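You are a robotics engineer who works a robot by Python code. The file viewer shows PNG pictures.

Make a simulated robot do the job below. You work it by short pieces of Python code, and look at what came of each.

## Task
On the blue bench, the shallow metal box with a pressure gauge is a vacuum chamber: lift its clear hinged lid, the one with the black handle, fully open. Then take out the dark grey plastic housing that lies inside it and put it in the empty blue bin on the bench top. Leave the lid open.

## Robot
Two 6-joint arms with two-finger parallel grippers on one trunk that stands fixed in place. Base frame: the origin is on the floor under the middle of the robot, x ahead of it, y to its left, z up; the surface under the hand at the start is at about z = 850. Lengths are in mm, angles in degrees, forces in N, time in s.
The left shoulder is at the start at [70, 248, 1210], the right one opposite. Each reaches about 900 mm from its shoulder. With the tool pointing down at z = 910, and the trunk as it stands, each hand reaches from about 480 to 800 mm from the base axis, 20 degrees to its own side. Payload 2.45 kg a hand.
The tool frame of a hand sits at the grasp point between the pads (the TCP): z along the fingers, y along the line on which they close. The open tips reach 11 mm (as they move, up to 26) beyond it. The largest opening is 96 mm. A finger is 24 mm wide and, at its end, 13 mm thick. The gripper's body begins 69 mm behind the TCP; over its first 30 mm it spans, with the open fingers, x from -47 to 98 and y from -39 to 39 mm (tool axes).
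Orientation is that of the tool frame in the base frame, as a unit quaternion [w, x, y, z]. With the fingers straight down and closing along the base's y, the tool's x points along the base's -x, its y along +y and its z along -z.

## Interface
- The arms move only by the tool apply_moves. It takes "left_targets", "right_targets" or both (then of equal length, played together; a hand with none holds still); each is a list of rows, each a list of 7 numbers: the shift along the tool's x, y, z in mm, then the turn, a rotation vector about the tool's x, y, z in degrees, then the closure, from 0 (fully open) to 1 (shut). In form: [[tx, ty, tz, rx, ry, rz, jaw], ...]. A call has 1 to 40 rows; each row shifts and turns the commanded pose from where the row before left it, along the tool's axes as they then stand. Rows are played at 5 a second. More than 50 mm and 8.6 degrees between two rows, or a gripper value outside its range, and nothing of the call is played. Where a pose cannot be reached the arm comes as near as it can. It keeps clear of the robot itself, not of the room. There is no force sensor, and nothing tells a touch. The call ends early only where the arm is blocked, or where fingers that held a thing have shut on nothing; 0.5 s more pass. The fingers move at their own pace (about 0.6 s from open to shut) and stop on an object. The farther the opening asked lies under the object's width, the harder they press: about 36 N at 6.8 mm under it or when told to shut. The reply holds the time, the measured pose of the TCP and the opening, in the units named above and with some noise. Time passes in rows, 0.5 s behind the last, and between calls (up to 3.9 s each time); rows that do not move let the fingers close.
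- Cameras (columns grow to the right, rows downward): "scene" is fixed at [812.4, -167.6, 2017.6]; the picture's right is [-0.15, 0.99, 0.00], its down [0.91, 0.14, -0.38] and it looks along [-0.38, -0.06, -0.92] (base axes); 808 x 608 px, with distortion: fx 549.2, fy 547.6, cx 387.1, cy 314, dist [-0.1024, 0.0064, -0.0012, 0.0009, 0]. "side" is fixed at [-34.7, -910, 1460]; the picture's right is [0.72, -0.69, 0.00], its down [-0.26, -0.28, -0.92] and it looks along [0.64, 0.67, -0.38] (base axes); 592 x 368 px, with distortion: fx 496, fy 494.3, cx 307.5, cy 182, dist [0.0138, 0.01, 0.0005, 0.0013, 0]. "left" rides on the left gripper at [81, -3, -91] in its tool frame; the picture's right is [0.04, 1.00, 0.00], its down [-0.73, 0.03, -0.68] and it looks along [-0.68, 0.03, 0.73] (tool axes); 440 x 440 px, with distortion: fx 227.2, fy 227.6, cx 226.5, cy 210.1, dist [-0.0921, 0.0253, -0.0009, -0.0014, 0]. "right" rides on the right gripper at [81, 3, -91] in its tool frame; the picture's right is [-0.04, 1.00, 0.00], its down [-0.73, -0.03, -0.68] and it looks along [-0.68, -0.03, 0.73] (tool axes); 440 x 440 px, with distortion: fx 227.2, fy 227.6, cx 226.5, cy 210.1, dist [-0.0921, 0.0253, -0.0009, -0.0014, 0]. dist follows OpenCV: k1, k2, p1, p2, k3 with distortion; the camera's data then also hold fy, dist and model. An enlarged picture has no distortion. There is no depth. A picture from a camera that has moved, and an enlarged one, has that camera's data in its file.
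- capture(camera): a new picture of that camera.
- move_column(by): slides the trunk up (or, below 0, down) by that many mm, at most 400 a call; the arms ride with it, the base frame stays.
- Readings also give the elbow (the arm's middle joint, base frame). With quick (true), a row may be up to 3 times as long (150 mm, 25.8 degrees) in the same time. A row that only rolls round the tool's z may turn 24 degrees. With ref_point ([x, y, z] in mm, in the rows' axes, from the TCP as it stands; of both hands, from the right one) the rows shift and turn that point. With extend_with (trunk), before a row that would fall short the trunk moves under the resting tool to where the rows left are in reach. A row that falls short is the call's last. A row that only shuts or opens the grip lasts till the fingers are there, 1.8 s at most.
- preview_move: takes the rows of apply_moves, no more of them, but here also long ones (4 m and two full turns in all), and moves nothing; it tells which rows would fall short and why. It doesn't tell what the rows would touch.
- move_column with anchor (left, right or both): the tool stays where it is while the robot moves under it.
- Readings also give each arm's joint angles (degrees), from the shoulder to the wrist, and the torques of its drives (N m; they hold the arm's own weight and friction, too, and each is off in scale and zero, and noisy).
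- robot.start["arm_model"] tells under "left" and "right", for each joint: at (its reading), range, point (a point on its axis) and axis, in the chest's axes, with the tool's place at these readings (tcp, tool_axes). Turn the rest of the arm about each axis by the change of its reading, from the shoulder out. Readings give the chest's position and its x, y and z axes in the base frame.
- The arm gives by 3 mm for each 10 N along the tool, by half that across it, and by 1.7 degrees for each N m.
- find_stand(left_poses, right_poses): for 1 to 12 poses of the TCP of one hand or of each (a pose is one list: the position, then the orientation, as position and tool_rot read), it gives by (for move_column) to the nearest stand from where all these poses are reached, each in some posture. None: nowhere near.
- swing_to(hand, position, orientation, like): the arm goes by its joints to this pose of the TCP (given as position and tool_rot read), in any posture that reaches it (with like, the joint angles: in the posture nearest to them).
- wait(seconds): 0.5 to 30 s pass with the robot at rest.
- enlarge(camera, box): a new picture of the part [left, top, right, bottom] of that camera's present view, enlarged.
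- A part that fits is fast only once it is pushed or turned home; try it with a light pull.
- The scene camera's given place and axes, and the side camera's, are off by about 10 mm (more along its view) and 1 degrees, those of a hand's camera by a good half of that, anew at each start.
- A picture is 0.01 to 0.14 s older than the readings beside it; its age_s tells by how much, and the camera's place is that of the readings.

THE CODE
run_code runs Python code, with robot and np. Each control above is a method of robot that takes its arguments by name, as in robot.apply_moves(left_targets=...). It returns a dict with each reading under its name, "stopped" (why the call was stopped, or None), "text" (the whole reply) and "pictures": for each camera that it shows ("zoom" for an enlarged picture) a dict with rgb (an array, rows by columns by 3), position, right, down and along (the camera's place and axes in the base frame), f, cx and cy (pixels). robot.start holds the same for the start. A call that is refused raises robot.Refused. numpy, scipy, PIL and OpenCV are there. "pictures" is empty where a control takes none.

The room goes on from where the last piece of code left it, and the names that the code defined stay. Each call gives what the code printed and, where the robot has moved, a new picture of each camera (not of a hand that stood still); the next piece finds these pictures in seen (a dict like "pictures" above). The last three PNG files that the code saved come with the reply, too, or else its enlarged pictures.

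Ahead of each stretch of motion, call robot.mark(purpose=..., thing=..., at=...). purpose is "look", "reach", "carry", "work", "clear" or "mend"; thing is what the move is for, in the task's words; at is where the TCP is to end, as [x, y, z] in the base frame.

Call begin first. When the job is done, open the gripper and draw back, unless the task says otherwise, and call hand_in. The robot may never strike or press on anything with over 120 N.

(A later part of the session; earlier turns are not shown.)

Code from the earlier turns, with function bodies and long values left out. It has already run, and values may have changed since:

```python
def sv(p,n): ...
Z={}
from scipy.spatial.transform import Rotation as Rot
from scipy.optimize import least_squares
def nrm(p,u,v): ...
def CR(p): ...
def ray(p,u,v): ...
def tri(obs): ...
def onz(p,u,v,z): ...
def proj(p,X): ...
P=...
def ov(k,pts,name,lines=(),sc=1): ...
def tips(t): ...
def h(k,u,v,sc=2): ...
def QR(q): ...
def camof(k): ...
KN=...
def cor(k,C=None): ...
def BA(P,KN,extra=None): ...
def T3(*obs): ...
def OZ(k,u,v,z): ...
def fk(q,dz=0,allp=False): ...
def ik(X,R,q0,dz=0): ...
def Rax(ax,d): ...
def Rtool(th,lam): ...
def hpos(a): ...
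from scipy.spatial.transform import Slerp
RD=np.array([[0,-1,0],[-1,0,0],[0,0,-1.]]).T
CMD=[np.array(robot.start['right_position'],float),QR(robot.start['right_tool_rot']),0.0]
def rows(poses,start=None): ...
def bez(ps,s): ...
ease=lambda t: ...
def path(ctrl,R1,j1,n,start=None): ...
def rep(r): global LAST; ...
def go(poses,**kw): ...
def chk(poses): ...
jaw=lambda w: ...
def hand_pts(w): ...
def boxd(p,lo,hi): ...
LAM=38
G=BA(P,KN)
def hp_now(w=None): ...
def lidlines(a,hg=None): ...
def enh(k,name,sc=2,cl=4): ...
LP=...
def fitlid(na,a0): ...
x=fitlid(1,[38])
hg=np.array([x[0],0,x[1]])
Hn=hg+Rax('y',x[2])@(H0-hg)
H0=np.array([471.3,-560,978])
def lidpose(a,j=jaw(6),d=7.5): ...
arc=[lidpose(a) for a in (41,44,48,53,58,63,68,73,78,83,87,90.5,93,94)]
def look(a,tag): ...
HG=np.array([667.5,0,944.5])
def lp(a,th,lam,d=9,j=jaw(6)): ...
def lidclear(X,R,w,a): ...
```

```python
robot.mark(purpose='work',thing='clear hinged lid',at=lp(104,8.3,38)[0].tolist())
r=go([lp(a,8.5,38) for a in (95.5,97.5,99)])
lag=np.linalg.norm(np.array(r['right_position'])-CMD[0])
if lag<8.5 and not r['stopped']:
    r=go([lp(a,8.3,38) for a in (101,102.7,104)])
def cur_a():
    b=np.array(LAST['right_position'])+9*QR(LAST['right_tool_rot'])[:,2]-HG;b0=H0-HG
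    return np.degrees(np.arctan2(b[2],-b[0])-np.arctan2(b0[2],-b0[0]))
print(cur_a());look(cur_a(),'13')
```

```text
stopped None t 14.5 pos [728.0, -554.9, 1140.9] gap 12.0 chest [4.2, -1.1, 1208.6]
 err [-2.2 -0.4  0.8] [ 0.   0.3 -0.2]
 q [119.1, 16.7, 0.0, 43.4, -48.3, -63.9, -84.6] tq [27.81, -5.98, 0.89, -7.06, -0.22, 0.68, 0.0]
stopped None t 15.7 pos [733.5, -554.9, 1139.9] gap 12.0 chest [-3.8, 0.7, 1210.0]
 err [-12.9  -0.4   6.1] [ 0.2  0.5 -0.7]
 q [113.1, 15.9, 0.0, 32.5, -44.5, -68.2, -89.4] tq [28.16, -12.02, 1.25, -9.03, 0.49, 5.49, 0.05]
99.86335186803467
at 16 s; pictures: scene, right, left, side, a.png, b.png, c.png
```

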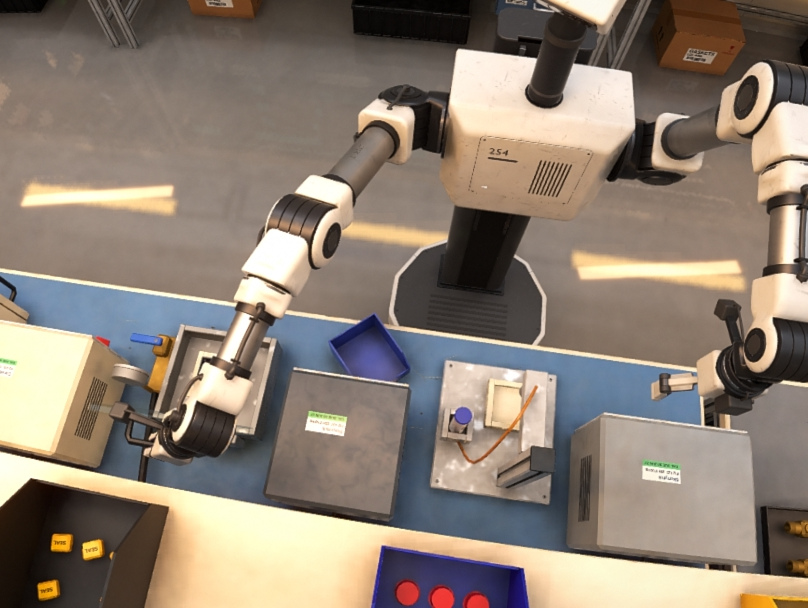

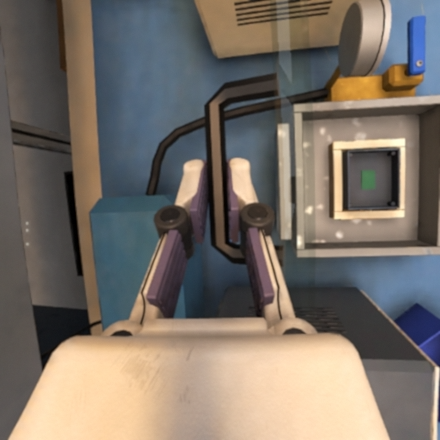

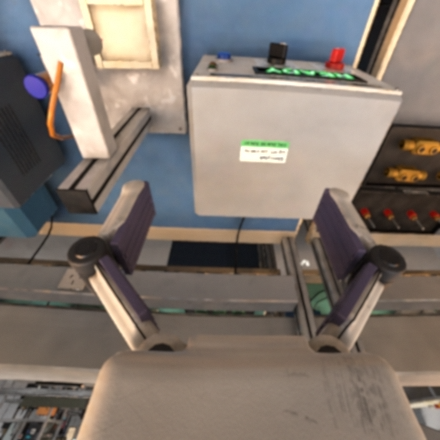

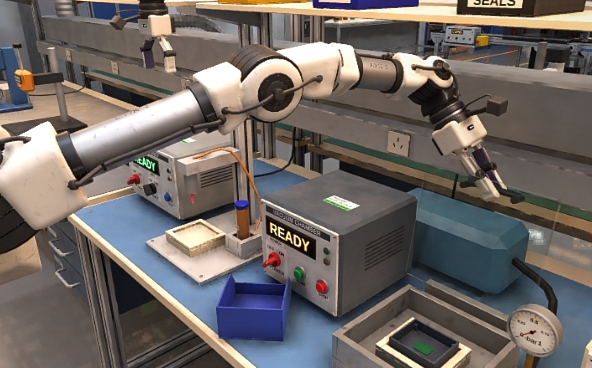

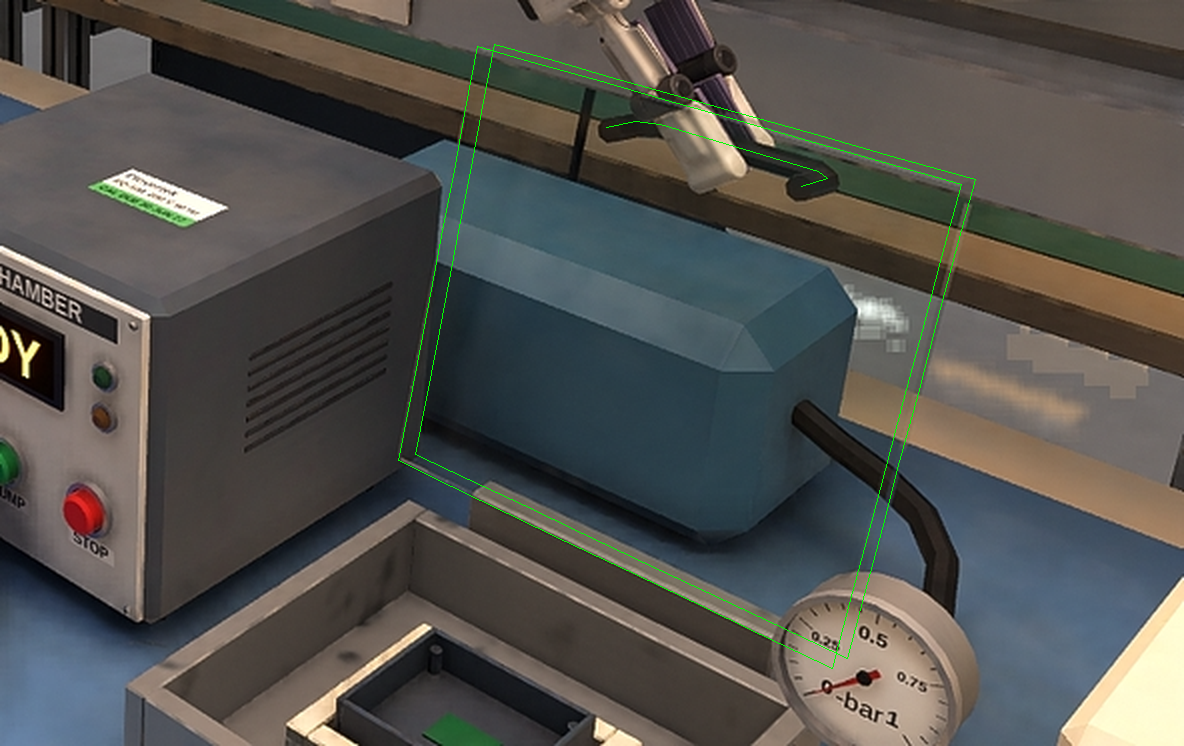

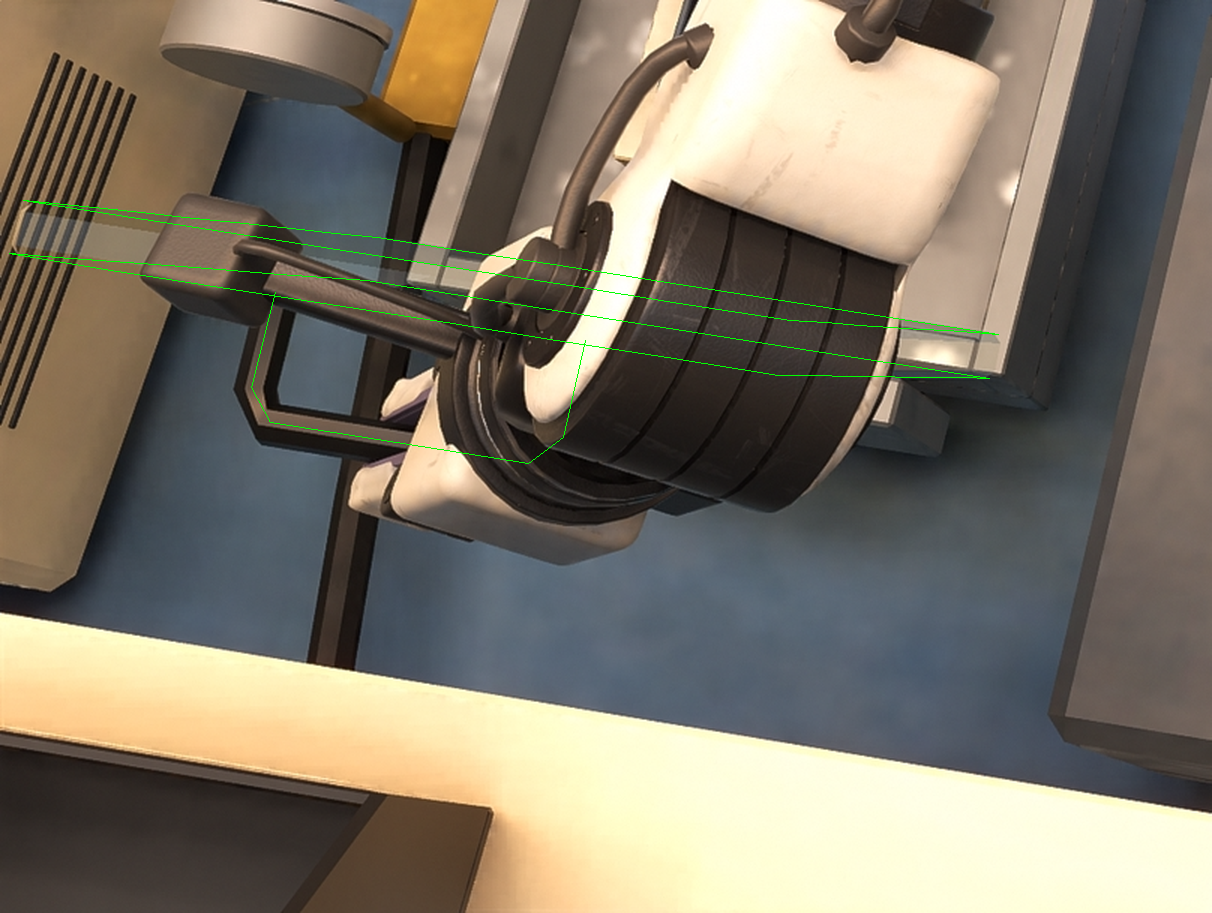

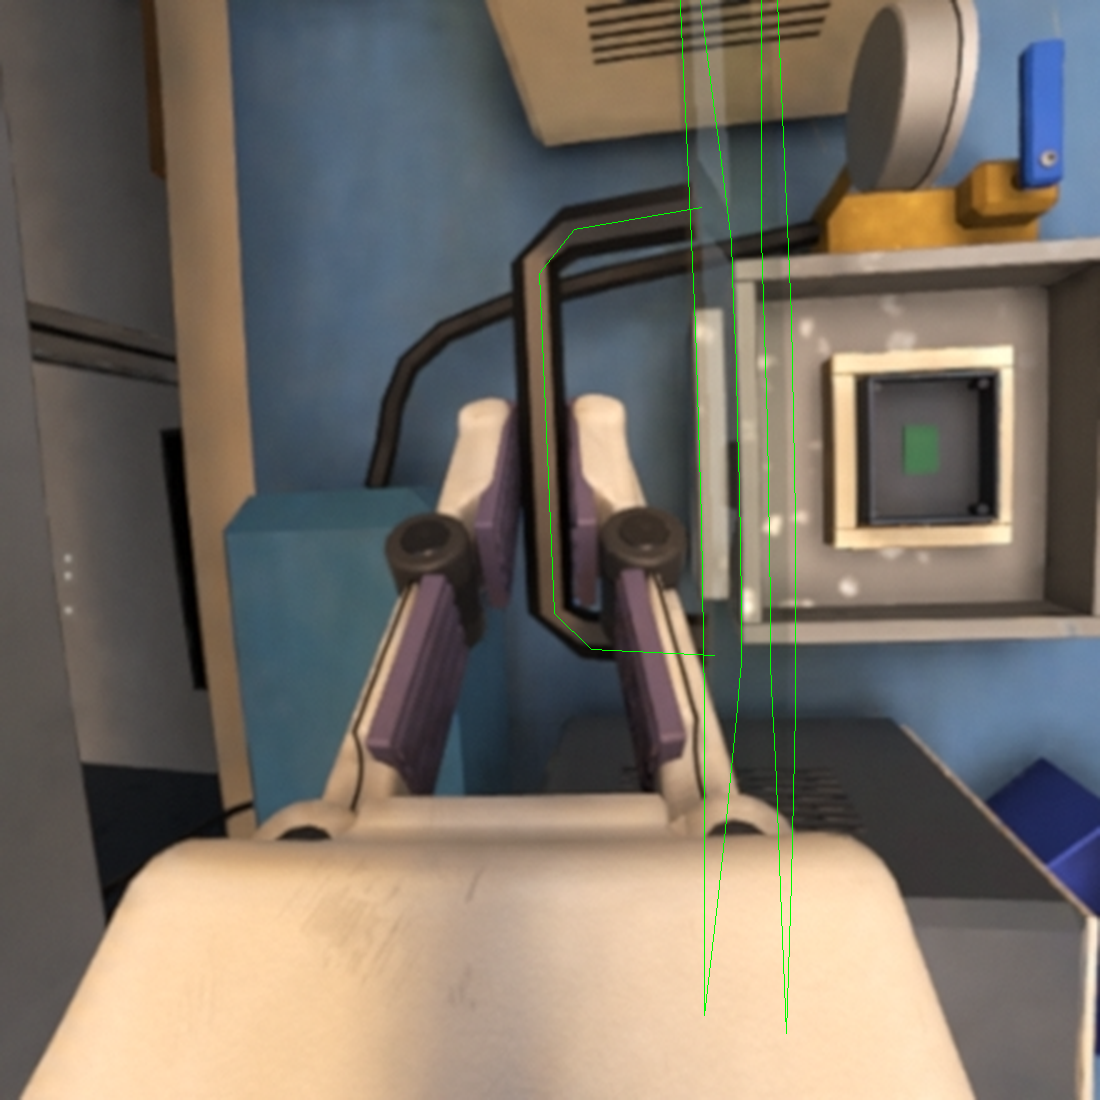

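```python
p1=lp(102,7,38);p2=lp(100.6,5.5,38);p3=(p2[0],p2[1],jaw(20))
Xo=p3[0]-66*p3[1][:,2]
out=[p1,p2,p3]+[(p3[0]-s*p3[1][:,2],p3[1],jaw(20)) for s in (6,20,40,66)]
XH=np.array([550.4,-569.2,928.]);Xa=XH+[0,0,60]
def path2(ctrl,R1,j1,ss,start):
    X,R,j=start;sl=Slerp([0,1],Rot.from_matrix([R,R1]))
    return [(bez([X]+list(ctrl),s),sl(ease(min(1,s*1.1))).as_matrix(),j+(j1-j)*ease(min(1,s*1.1))) for s in ss]
t=np.arange(1,16)/15;ss=np.sin(t*np.pi/2)
tr_=path2([Xo-55*p3[1][:,2]+[-5,-15,5],[570,-545,1255],[550.4,-569.2,1130],Xa],RD,jaw(90),ss,out[-1])
for X,R,j in out+tr_: print(X,round(96*(1-j)),lidclear(X,R,max(12,96*(1-j)),100)[0])
chk(out+tr_)
```

```text
[ 740.2 -554.5 1136.5] 6 9.8
[ 735.8 -554.5 1138.2] 6 6.5
[ 735.8 -554.5 1138.2] 20 2.7
[ 735.4 -550.8 1143. ] 20 4.5
[ 734.3 -542.1 1153.9] 20 2.3
[ 732.8 -529.8 1169.6] 20 9.3
[ 730.9 -513.8 1190. ] 20 9.4
[ 718.9 -510.  1207.6] 23 16.1
[ 695.4 -512.8 1218.4] 29 26.4
[ 666.8 -519.7 1220.7] 39 31.1
[ 637.8 -528.7 1214. ] 49 28.6
[ 611.9 -538.1 1198.8] 60 34.9
[ 590.7 -546.9 1176.6] 70 47.1
[ 574.9 -554.2 1149.5] 78 54.7
[ 564.1 -559.9 1119.7] 84 57.8
[ 557.3 -564.  1089.6] 88 57.8
[ 553.5 -566.6 1061.1] 90 55.9
[ 551.5 -568.1 1036. ] 90 53.3
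[ 550.7 -568.9 1015.5] 90 50.5
[ 550.5 -569.1 1000.4] 90 48.1
[ 550.4 -569.2  991.1] 90 46.6
[ 550.4 -569.2  988. ] 90 46.0
max step 32.23952803124234 5.885545683979265 22
every row is in reach
at 16 s; pictures: scene, side
```

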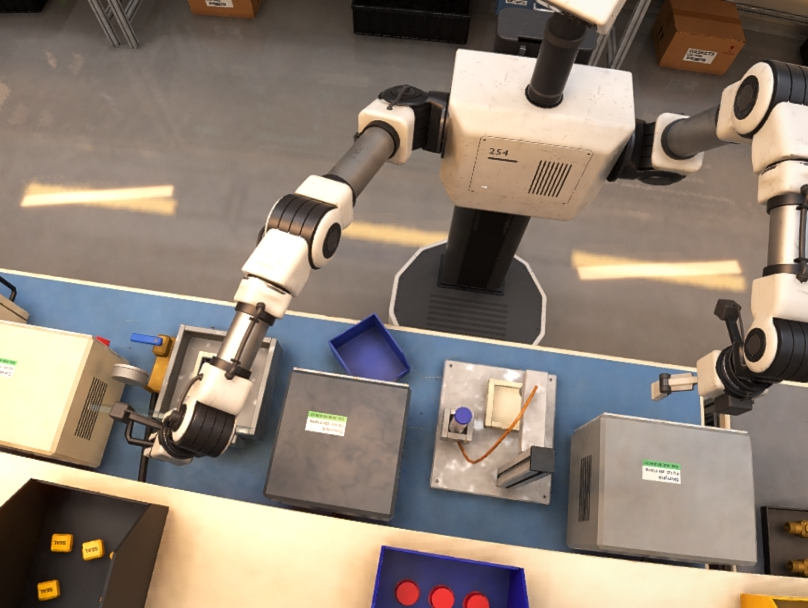

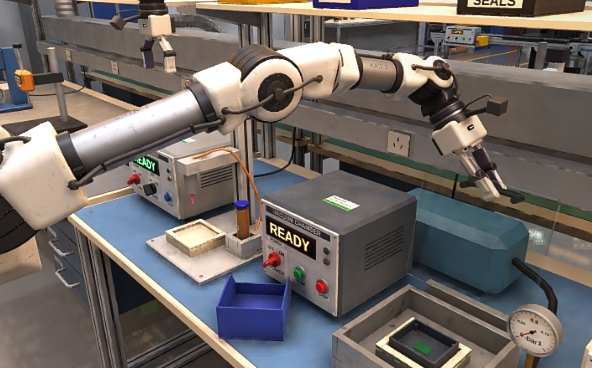

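```python
out=[p1,p2,p3]+[(p3[0]-s*p3[1][:,2],p3[1],jaw(20)) for s in (6,20,42,64)]+[(p3[0]-80*p3[1][:,2]+[-3,-2,2],p3[1],jaw(20))]
robot.mark(purpose='clear',thing='black handle of the clear lid',at=out[-1][0].tolist())
r=go(out)
look(100,'14')
```

```text
stopped None t 18.6 pos [724.9, -507.3, 1204.0] gap 19.2 chest [5.9, -1.1, 1209.3]
 err [-1.9 -0.1  1. ] [-0.1 -0.2  0. ]
 q [123.0, 12.0, 0.0, 40.8, -45.2, -73.2, -88.2] tq [29.2, -4.72, 1.21, -7.13, -0.44, 0.23, -0.06]
at 19 s; pictures: scene, right, left, side, a.png, b.png, c.png
```

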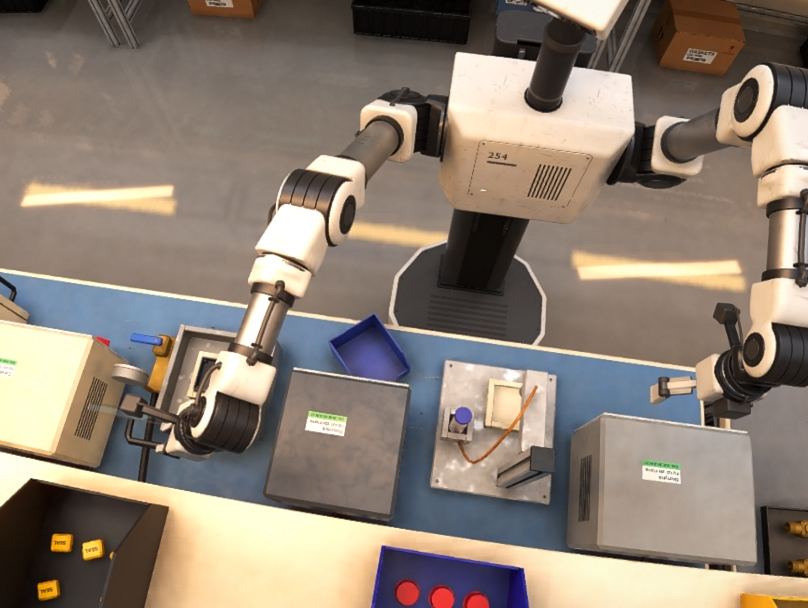

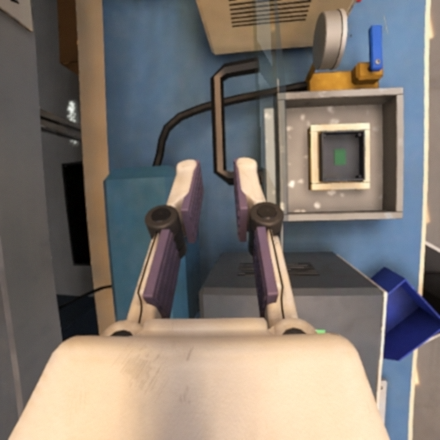

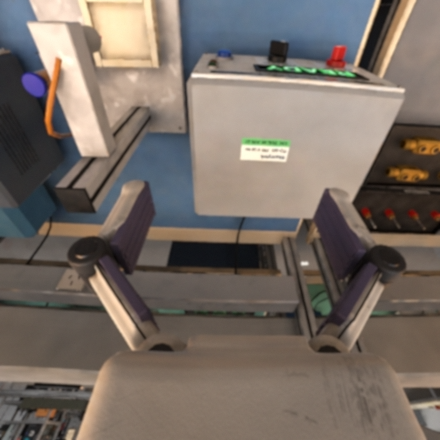

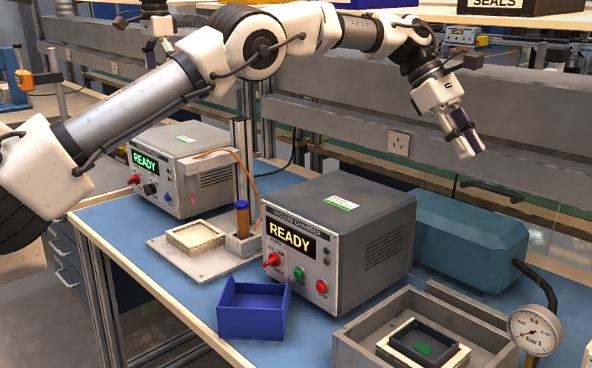

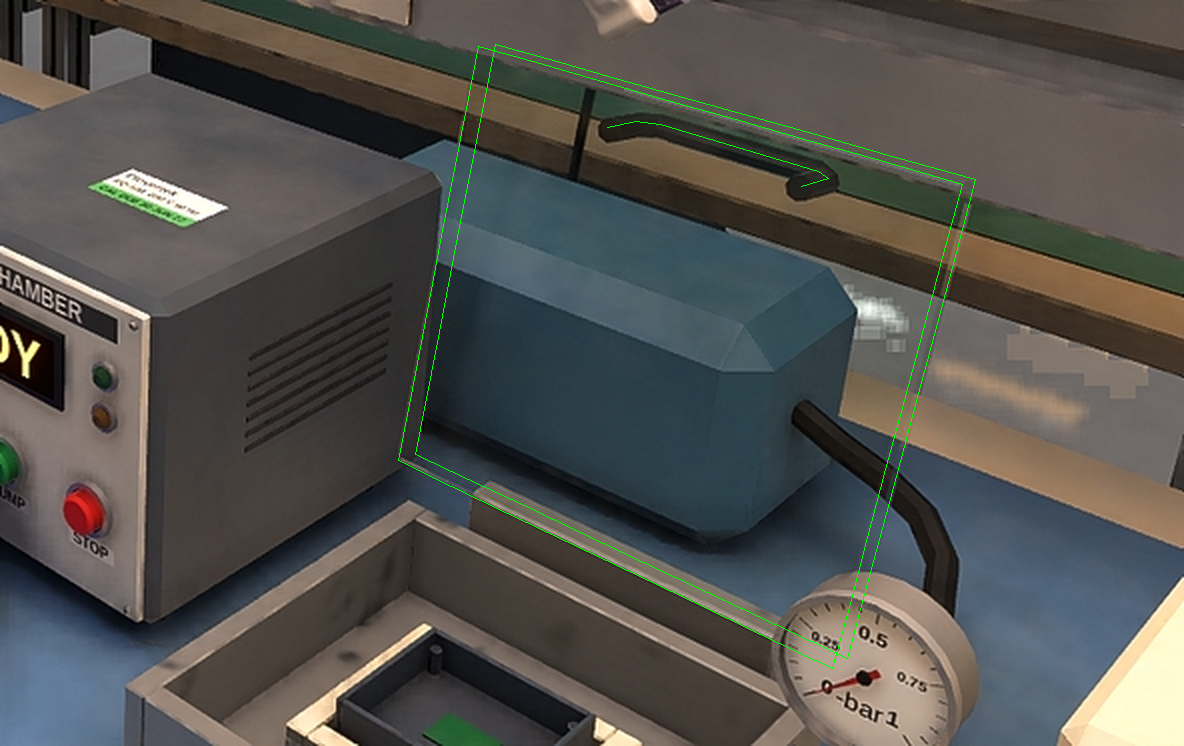

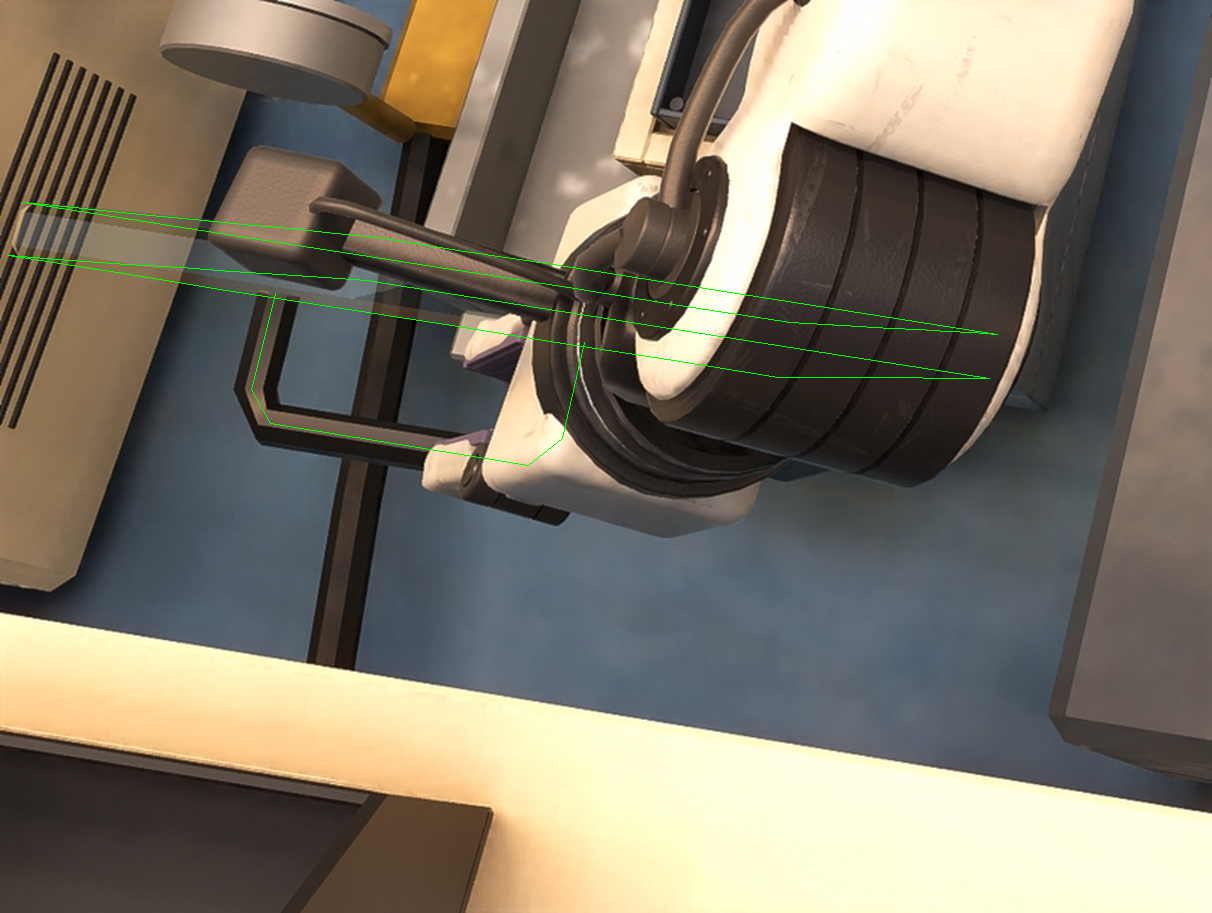

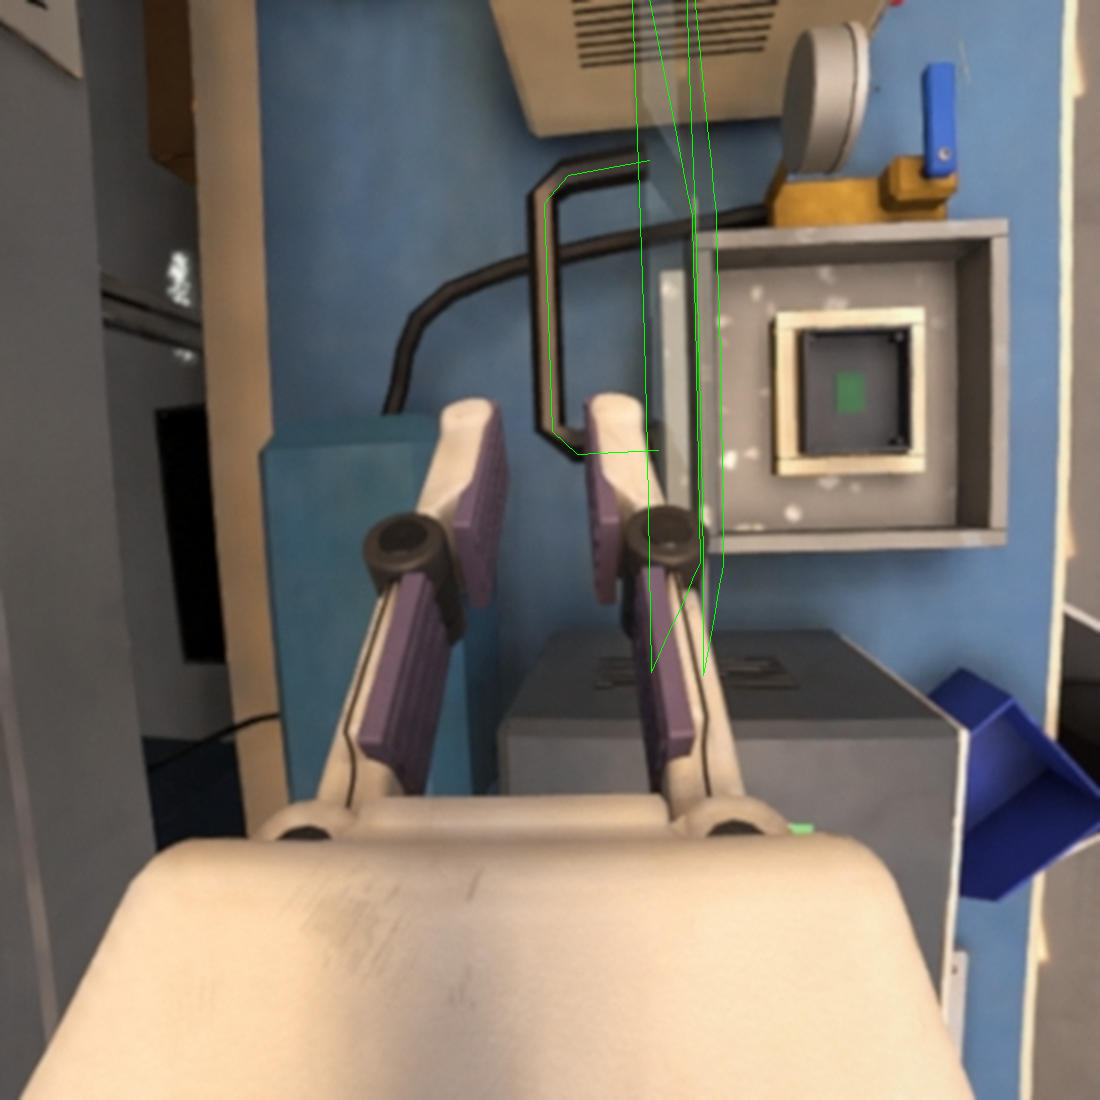

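```python
Xa=XH+[0,0,45]
tr_=path2([[690,-510,1232],[565,-550,1235],[550.4,-569.2,1110],Xa],RD,jaw(90),ease(np.arange(1,18)/17),CMD)
cl=[lidclear(X,R,max(12,96*(1-j)),100)[0] for X,R,j in tr_];print(cl)
rw=np.array(rows(tr_));print(np.linalg.norm(rw[:,:3],axis=1).max(),np.linalg.norm(rw[:,3:6],axis=1).max())
assert min(cl)>12
robot.mark(purpose='reach',thing='dark grey plastic housing',at=XH.tolist())
r=go(tr_)
Z['r15']=robot.capture(camera='right')['pictures']['right']
Z['r16']=robot.enlarge(camera='right',box=[100,0,340,240])['pictures']['zoom']
Z['d16']=robot.enlarge(camera='side',box=[340,262,505,368])['pictures']['zoom']
pts=[G[k] for k in G if k[:2] in('ne','h_')]
ov(cor('r16'),pts,'a.png',sc=2.5);ov(cor('d16'),np.vstack([pts,hp_now()]),'b.png',sc=2)
```

```text
[np.float64(14.3), np.float64(16.4), np.float64(18.6), np.float64(23.0), np.float64(28.3), np.float64(26.7), np.float64(25.7), np.float64(35.1), np.float64(47.0), np.float64(54.4), np.float64(57.3), np.float64(56.7), np.float64(53.9), np.float64(50.4), np.float64(46.9), np.float64(44.4), np.float64(43.4)]
35.00327999863699 5.5081365134394105
stopped None t 22.9 pos [547.7, -569.0, 975.0] gap 89.9 chest [3.7, -1.9, 1210.1]
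 err [-2.7  0.2  2. ] [-0.2  0.  -0.3]
 q [130.9, 43.1, 0.0, 78.7, -36.1, -49.6, -99.7] tq [20.42, -10.91, 0.79, -5.52, 0.2, 0.02, -0.04]
at 23 s; pictures: scene, right, side, a.png, b.png
```

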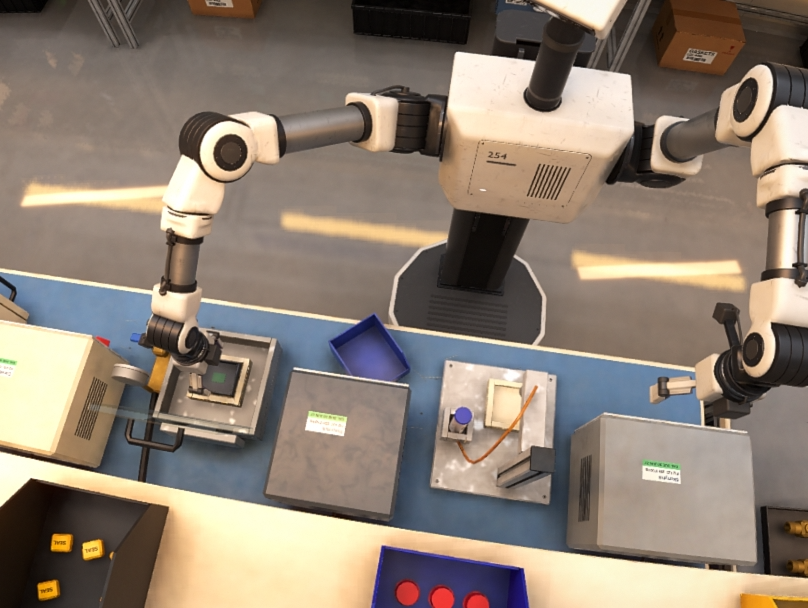

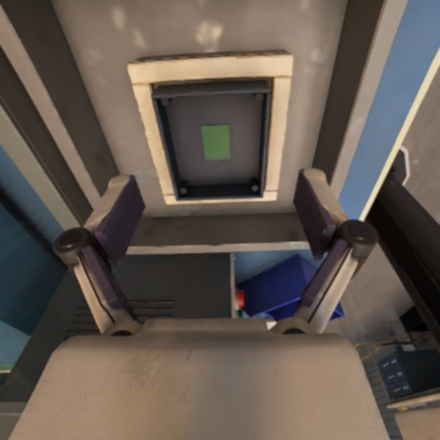

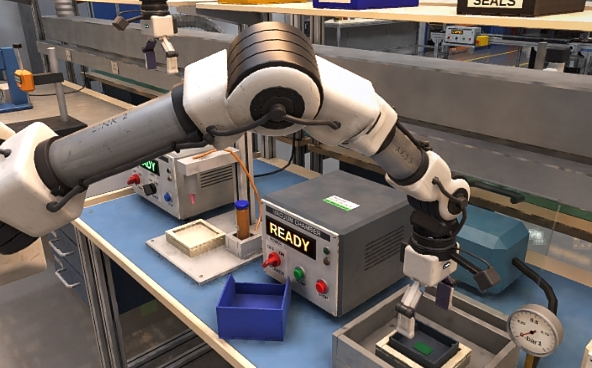

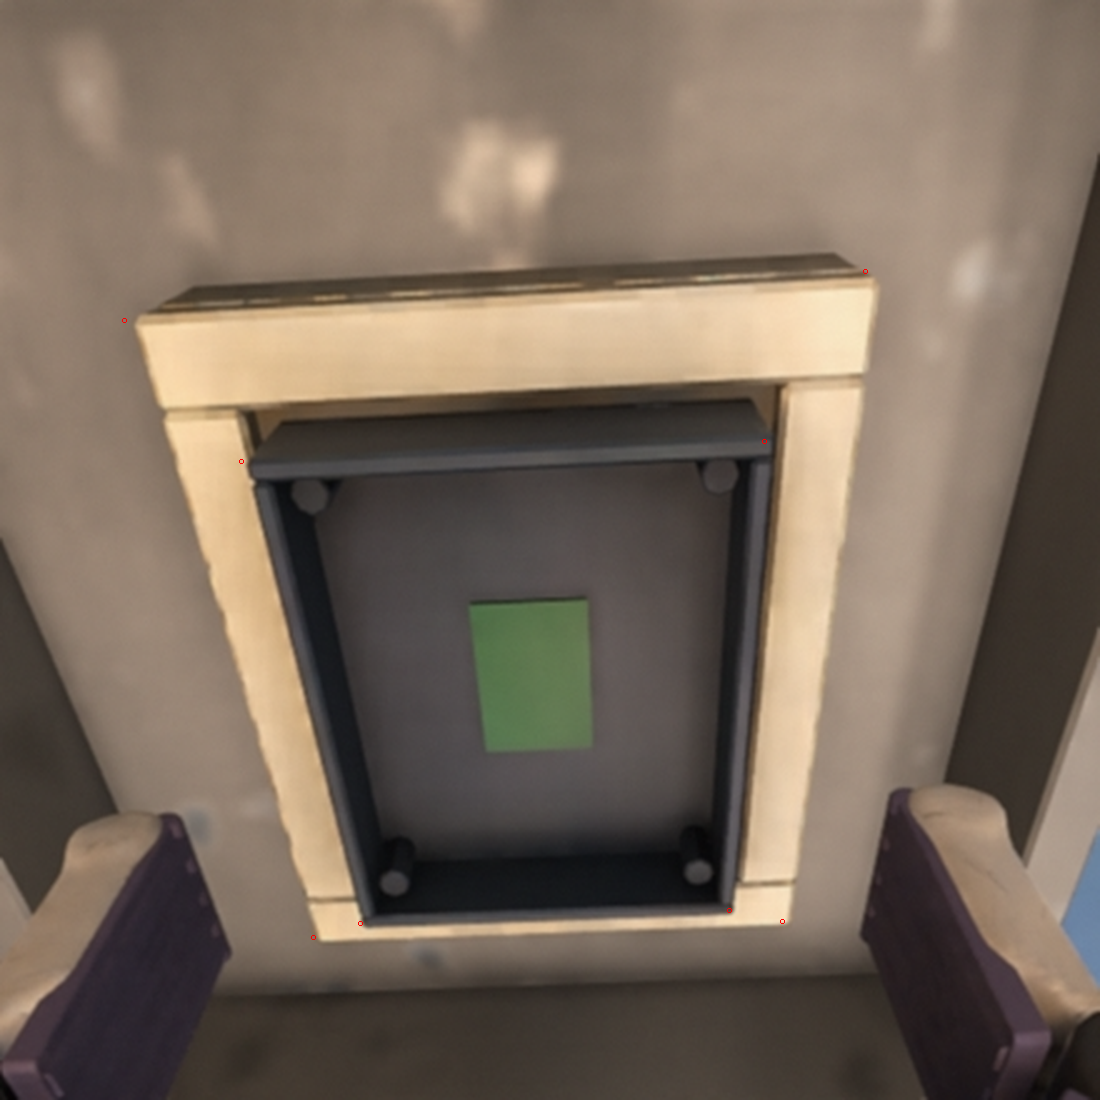

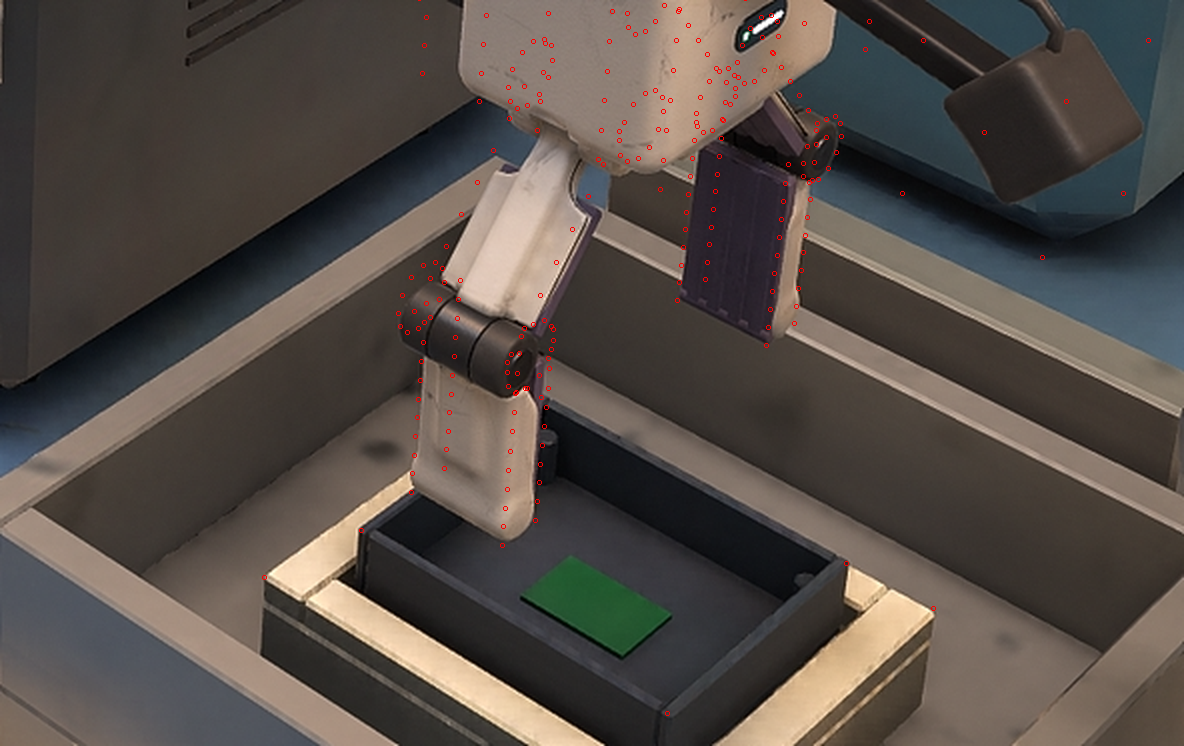

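```python
for k,(u,v) in {'nest_fr':(136,322),'nest_nr':(878,281),'nest_fl':(319,940),'nest_nl':(789,924),'h_fr':(250,468),'h_nr':(772,446),'h_fl':(364,925),'h_nl':(733,912)}.items(): P[k].append(h('r16',u,v,2.5))
P['pcb_fr']=[h('r16',469,603,2.5),h('d16',671,613),('s2',301,417)][:2]+[('s2',284,475)]
P['pcb_nr']=[h('r16',588,599,2.5),h('d16',622,654),('s2',301,417)]
P['pcb_nl']=[h('r16',593,747,2.5),h('d16',521,594),('s2',382,428)]
P['pcb_fl']=[h('r16',486,752,2.5),h('d16',570,555),('s2',367,487)]
P['nest_bot']=[h('r16',193,286,2.5),h('d16',921,702),h('s6',472,249,1.5)]
G=BA(P,KN)
print('floor corner',*T3(h('d8',728,317),h('r4',735,415)))
print('floor corner fr',*T3(h('r5',331,238,2.5),h('r4',192,438)))
print('bin',T3(('d3',92,237),('s7',433,77)),T3(('d3',322,248),('s7',152,249)),T3(('d3',139,122),('s7',601,316)),T3(('d3',158,152),('s7',638,418)),OZ('s7',437,152,853),OZ('d3',159,189,853))
```

```text
scene [2.86, -1.2, -5.34, 0.25, -0.04, 0.14]
side [3.25, 2.52, 1.25, 0.56, -0.26, -0.03]
right [4.76, 2.6, 1.6, 0.29, 0.24, -0.08]
rms 0.4612535231102749
wall_nl [ 450.2 -460.6  925.3] [0.1 0.1]
wall_fl [ 659.1 -460.4  926.6] [0.7 0.9 1.3 0.3]
nest_nr [ 498.9 -625.8  908.6] [0.3 0.2 0.2]
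nest_nl [ 498.9 -512.1  908.6] [0.4 0.1 0.5 0.1 0.2]
nest_fl [ 600.3 -512.9  909.4] [1.2 0.7 0.9 0.5 0.1]
nest_fr [ 600.3 -625.5  909.9] [0.4 0.5 0.6 0.8 0.4]
h_nr [ 513.8 -609.9  923.2] [0.5 0.4 0.2]
h_nl [ 513.5 -528.   923.1] [0.2 0.3 0.2]
h_fl [ 585.4 -527.5  922.5] [0.3 0.4 0.6 0.2]
h_fr [ 585.4 -610.1  922.6] [0.4 0.7 0.7 0.4]
stop_nl [ 667.6 -490.5  939.4] [0.2 0.2 0.6 0.2]
stop_fl [ 682.8 -490.7  941.2] [0.5 0.2 0.8 0.6]
stop_nr [ 667.9 -649.6  938.7] [0.1 0.6 0.6]
stop_fr [ 683.5 -647.6  941.5] [0.3 0.6 0.4]
hand_l [ 469.7 -530.1  983.4] [0.5 0.5]
hand_r [ 469.8 -608.1  983.2] [0. 0.]
lab_nr [ 618.3 -337.8 1051.2] [0.4 0.8 0.4]
lab_nl [ 617.2 -268.3 1052.9] [0.6 0.4 0.6]
lab_fl [ 652.8 -268.4 1052.1] [0.7 1.  0.4]
lab_fr [ 653.2 -338.1 1051.3] [0.3 0.6 0.6]
dot [ 546.4 -132.7  852.3] [0.3 0.2 0.5]
cap [569.5 -57.3 990.7] [0.8 0.7 1.1]
scr1 [434.4 -82.4 867.7] [0. 0.]
scr2 [684.8 -82.6 864.3] [0.1 0.1]
scr3 [434.4 138.2 867. ] [0. 0.]
pan_r [ 541.1 -383.4 1045.3] [1.4 0.8 0.8]
pan_l [ 540.5 -168.  1045.1] [0.8 1.  0.8]
pcb_fr [ 559.6 -583.2  905.9] [0.4 0.3 0.1]
pcb_nr [ 539.6 -583.1  906. ] [0.3 0.2 0.2]
pcb_nl [ 539.5 -555.5  906.5] [0.1 0.2 0.1]
pcb_fl [ 559.6 -555.2  906.3] [0.2 0.1 0.1]
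nest_bot [ 600.2 -626.1  882.6] [0.5 0.4 0.3]
floor corner [ 644.5 -476.2  886.3] [1.6 1.6]
floor corner fr [ 647.6 -668.5  882.7] [0.4 0.4]
bin (array([ 357.1, -263.6,  920.9]), array([0.1, 0.1])) (array([ 436.9, -351.3,  920.4]), array([0.1, 0.1])) (array([ 437.7, -190.9,  920.9]), array([0.1, 0.1])) (array([ 460.7, -173.4,  882.1]), array([0.1, 0.1])) [ 359.2 -263.2  853. ] [ 462.7 -169.2  853. ]
at 23 s; pictures: none, as the robot has not moved
```

```python
XH=np.array([552,-569,927.2])
robot.mark(purpose='reach',thing='dark grey plastic housing',at=[549.5,-569,929])
r=go(path([XH],RD,jaw(86),6)+[(XH,RD,jaw(64))])
Z['d17']=robot.enlarge(camera='side',box=[340,262,505,368])['pictures']['zoom']
ov('d17',[],'b.png',sc=2)
```

```text
stopped None t 25.5 pos [549.5, -569.3, 929.4] gap 73.4 chest [3.5, -1.5, 1210.1]
 err [-2.5 -0.3  2.2] [ 0.1  0.2 -0.2]
 q [124.3, 42.3, 0.0, 76.9, -32.4, -44.7, -102.3] tq [20.91, -9.1, 1.34, -4.88, 0.09, 0.18, -0.04]
at 26 s; pictures: scene, right, side, b.png
```

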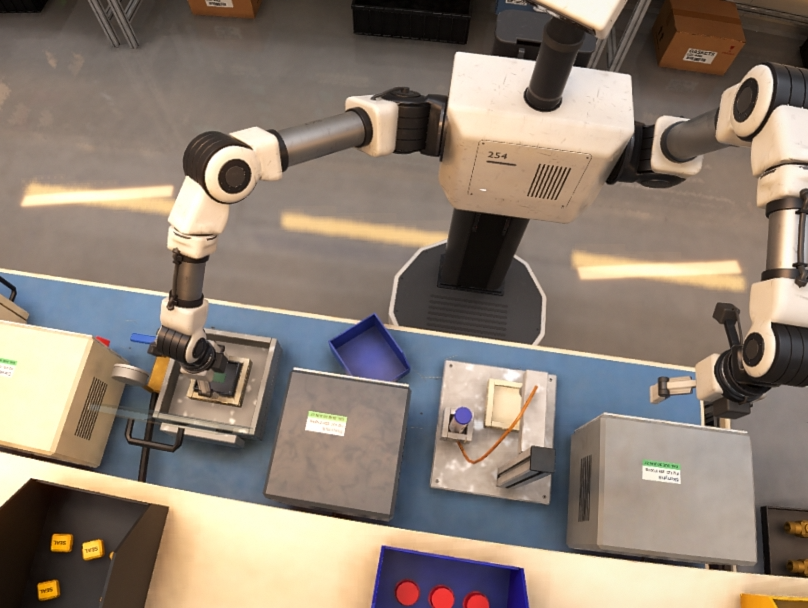

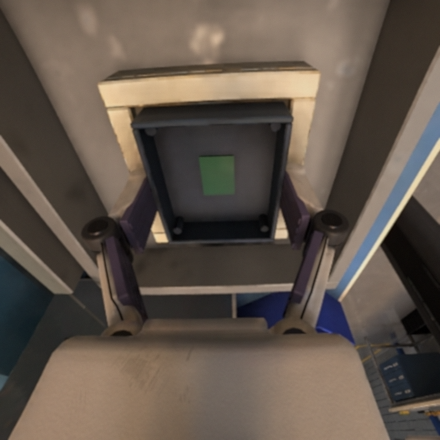

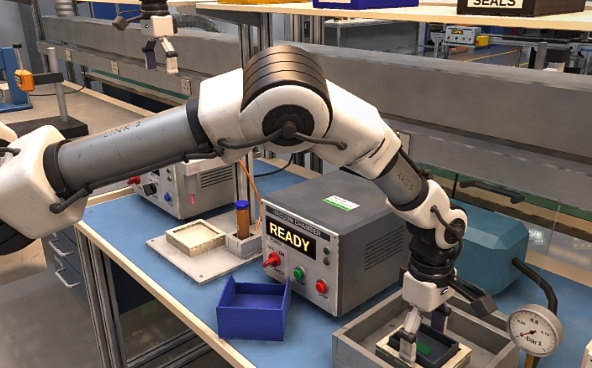

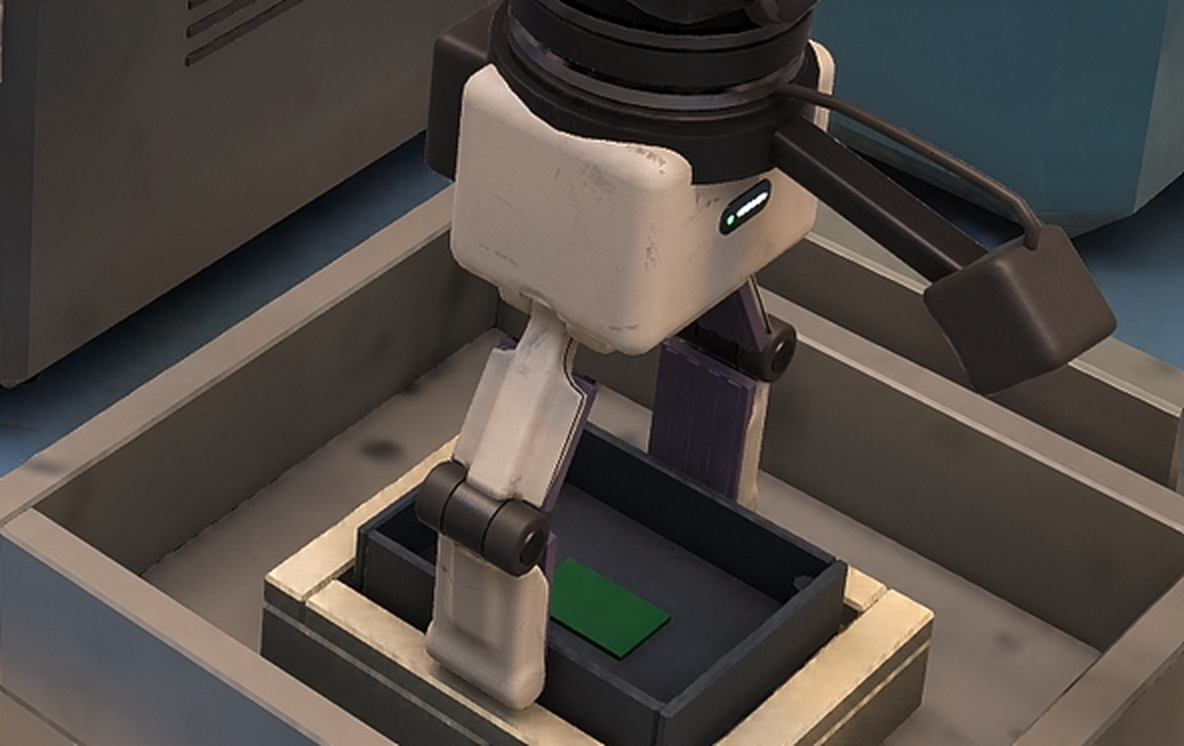

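```python
RB=Rax('z',42.4)@RD;XB=np.array([445.3,-257.9,882.5]);Xb=np.array([445.3+1.5,-257.9,962])
HP=np.array([[x,y,z] for x in np.linspace(-42,42,5) for y in np.linspace(-37,37,5) for z in(6.5,29)])
lift=[(XH+[0,0,d],RD,jaw(64)) for d in(3,11,24)]
ctrl=[lift[-1][0],[552,-569,1000],[455,-560,1000],[425,-420,995],[440,-257.9,1010],Xb]
sl=Slerp([0,1],Rot.from_matrix([RD,RB]))
S=np.linspace(0,1,400);C=np.array([bez(ctrl,s) for s in S]);L=np.r_[0,np.cumsum(np.linalg.norm(np.diff(C,axis=0),axis=1))]
v=np.array([17,22,27,30,32,33,33,33,33,32,30,27,23,18,12,6.]);cs=np.cumsum(v)/v.sum()
car=lift+[(bez(ctrl,np.interp(c*L[-1],L,S)),sl(ease(np.clip((c-.1)/.8,0,1))).as_matrix(),jaw(64)) for c in cs]
worst=1e9
for X,R,j in car:
    p=X+np.vstack([hand_pts(73),HP])@R.T
    d=[boxd(p,[536,-388,850],[765,-165,1053]).min(),boxd(p,[448,-680,850],[662,-458,927]).min(),boxd(p,[355,-353,850],[541,-168,922]).min(),boxd(p,[585,-750,965],[612,-680,1035]).min(),lidclear(X,R,73,100)[0]]
    print(X,np.array(d)); worst=min(worst,d[0],d[3],d[4])
pv=robot.preview_move(right_targets=rows(car+[(XB,RB,jaw(64))]))['text'];print(pv)
assert worst>12 and 'every row' in pv
robot.mark(purpose='carry',thing='dark grey plastic housing',at=XB.tolist())
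r=go(car)
Z['d18']=robot.enlarge(camera='side',box=[175,225,365,345])['pictures']['zoom']
Z['r18']=robot.capture(camera='right')['pictures']['right']
Z['s18']=robot.enlarge(camera='scene',box=[305,300,435,400])['pictures']['zoom']
Xn=np.array(LAST['right_position']);Rn=QR(LAST['right_tool_rot'])
def hb(X,R): return [X+np.array([[-41.5,-36.5,z],[41.5,-36.5,z],[41.5,36.5,z],[-41.5,36.5,z],[-41.5,-36.5,z]])@R.T for z in(6.6,28)]
ov(cor('d18'),[],'a.png',sc=2,lines=hb(Xn,Rn));ov(cor('r18'),[],'b.png',sc=2.5,lines=hb(XB,RB));ov(cor('s18'),XB+hand_pts(81)@RB.T,'c.png',lines=hb(XB,RB))
```

```text
[ 552.  -569.   930.2] [134.  -25.8 174.   20.2  43.4]
[ 552.  -569.   938.2] [134.  -17.8 174.   20.2  44.8]
[ 552.  -569.   951.2] [134.   -4.8 174.   20.3  47.1]
[ 547.6 -568.1  966.3] [133.1  10.3 173.8  29.4  54. ]
[ 533.1 -562.4  979.6] [127.5  23.6 169.8  49.7  69.1]
[ 513.6 -548.7  988.1] [114.6  32.1 157.9  73.3  89.5]
[ 494.8 -528.3  992.9] [ 96.5  36.9 137.8  96.6 108.4]
[ 478.8 -503.   995.5] [ 73.4  39.5 112.8 120.2 124.1]
[ 466.  -474.8  996.9] [ 57.4  40.9  85.9 145.4 136.6]
[ 456.4 -445.3  997.5] [ 41.   41.5  61.6 173.  147.4]
[ 449.4 -415.1  997.5] [ 34.3  41.5  47.2 203.3 163. ]
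[ 444.6 -384.4  996.8] [ 36.9  46.6  45.8 230.9 159.8]
[ 441.7 -354.5  995.4] [ 39.5  62.8  44.4 258.7 159.4]
[ 440.6 -326.4  993. ] [ 31.5  84.6  42.  285.6 166. ]
[ 440.9 -301.3  989.3] [ 26.8 106.3  38.3 309.4 176.2]
[ 442.2 -280.4  983.9] [ 21.5 124.9  32.9 328.6 186.3]
[ 444.1 -265.5  976.2] [ 15.1 138.   25.2 341.7 193.4]
[ 445.9 -258.8  967.5] [ 10.8 143.7  16.5 347.2 195.6]
[ 446.8 -257.9  962. ] [ 10.  144.3  11.  347.6 194.9]
every row is in reach
Traceback (most recent call last):
  File "code25", line 16, in <module>
    assert worst>12 and 'every row' in pv
           ^^^^^^^^^^^^^^^^^^^^^^^^^^^^^^
AssertionError
at 26 s; pictures: scene, side
```

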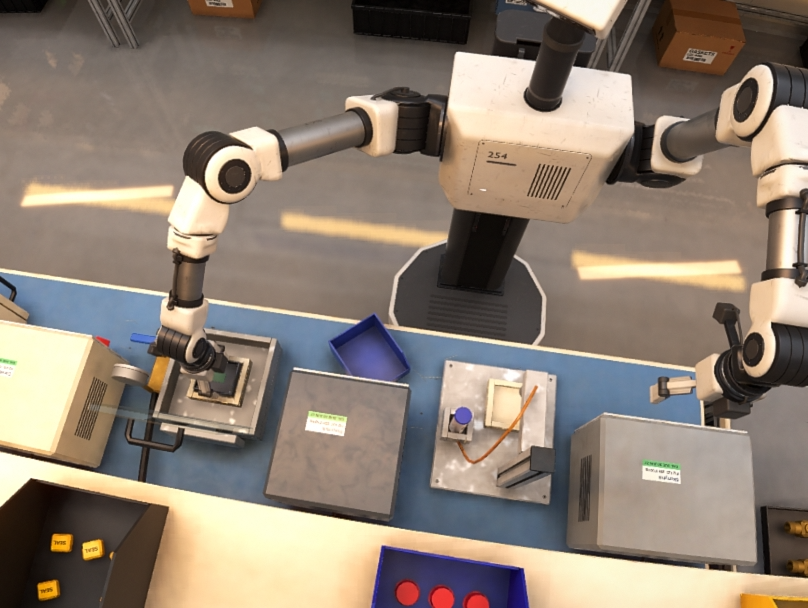

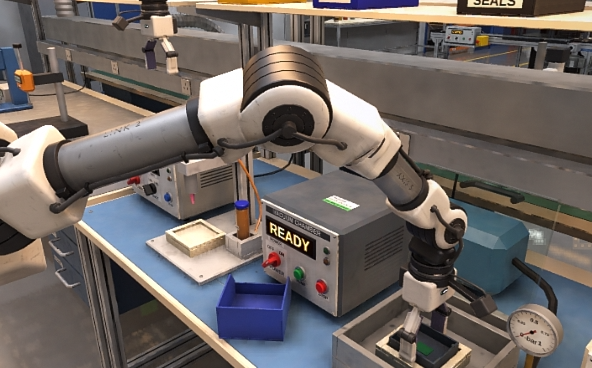

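```python
robot.mark(purpose='carry',thing='dark grey plastic housing',at=XB.tolist())
car[-1]=(car[-1][0]-[1,0,0],RB,jaw(64));car[-2]=(car[-2][0]-[.5,0,0],car[-2][1],jaw(64))
r=go(car)
Z['d18']=robot.enlarge(camera='side',box=[175,225,365,345])['pictures']['zoom']
Z['r18']=robot.capture(camera='right')['pictures']['right']
Z['s18']=robot.enlarge(camera='scene',box=[305,300,435,400])['pictures']['zoom']
Xn=np.array(LAST['right_position']);Rn=QR(LAST['right_tool_rot'])
def hb(X,R): return [X+np.array([[-41.5,-36.5,z],[41.5,-36.5,z],[41.5,36.5,z],[-41.5,36.5,z],[-41.5,-36.5,z]])@R.T for z in(6.6,28)]
ov(cor('d18'),[],'a.png',sc=2,lines=hb(Xn,Rn));ov(cor('r18'),[],'b.png',sc=2.5,lines=hb(XB,RB));ov(cor('s18'),XB+hand_pts(81)@RB.T,'c.png',lines=hb(XB,RB))
```

```text
stopped None t 30.4 pos [444.1, -258.7, 962.5] gap 73.4 chest [4.6, -0.5, 1210.0]
 err [-1.7 -0.8  0.5] [-0.2 -0.3 -0.3]
 q [138.1, 2.4, 0.0, 126.1, -10.0, -11.7, -124.1] tq [19.39, -1.93, 1.0, -3.44, 0.11, 0.15, 0.06]
at 30 s; pictures: scene, right, side, a.png, b.png, c.png
```

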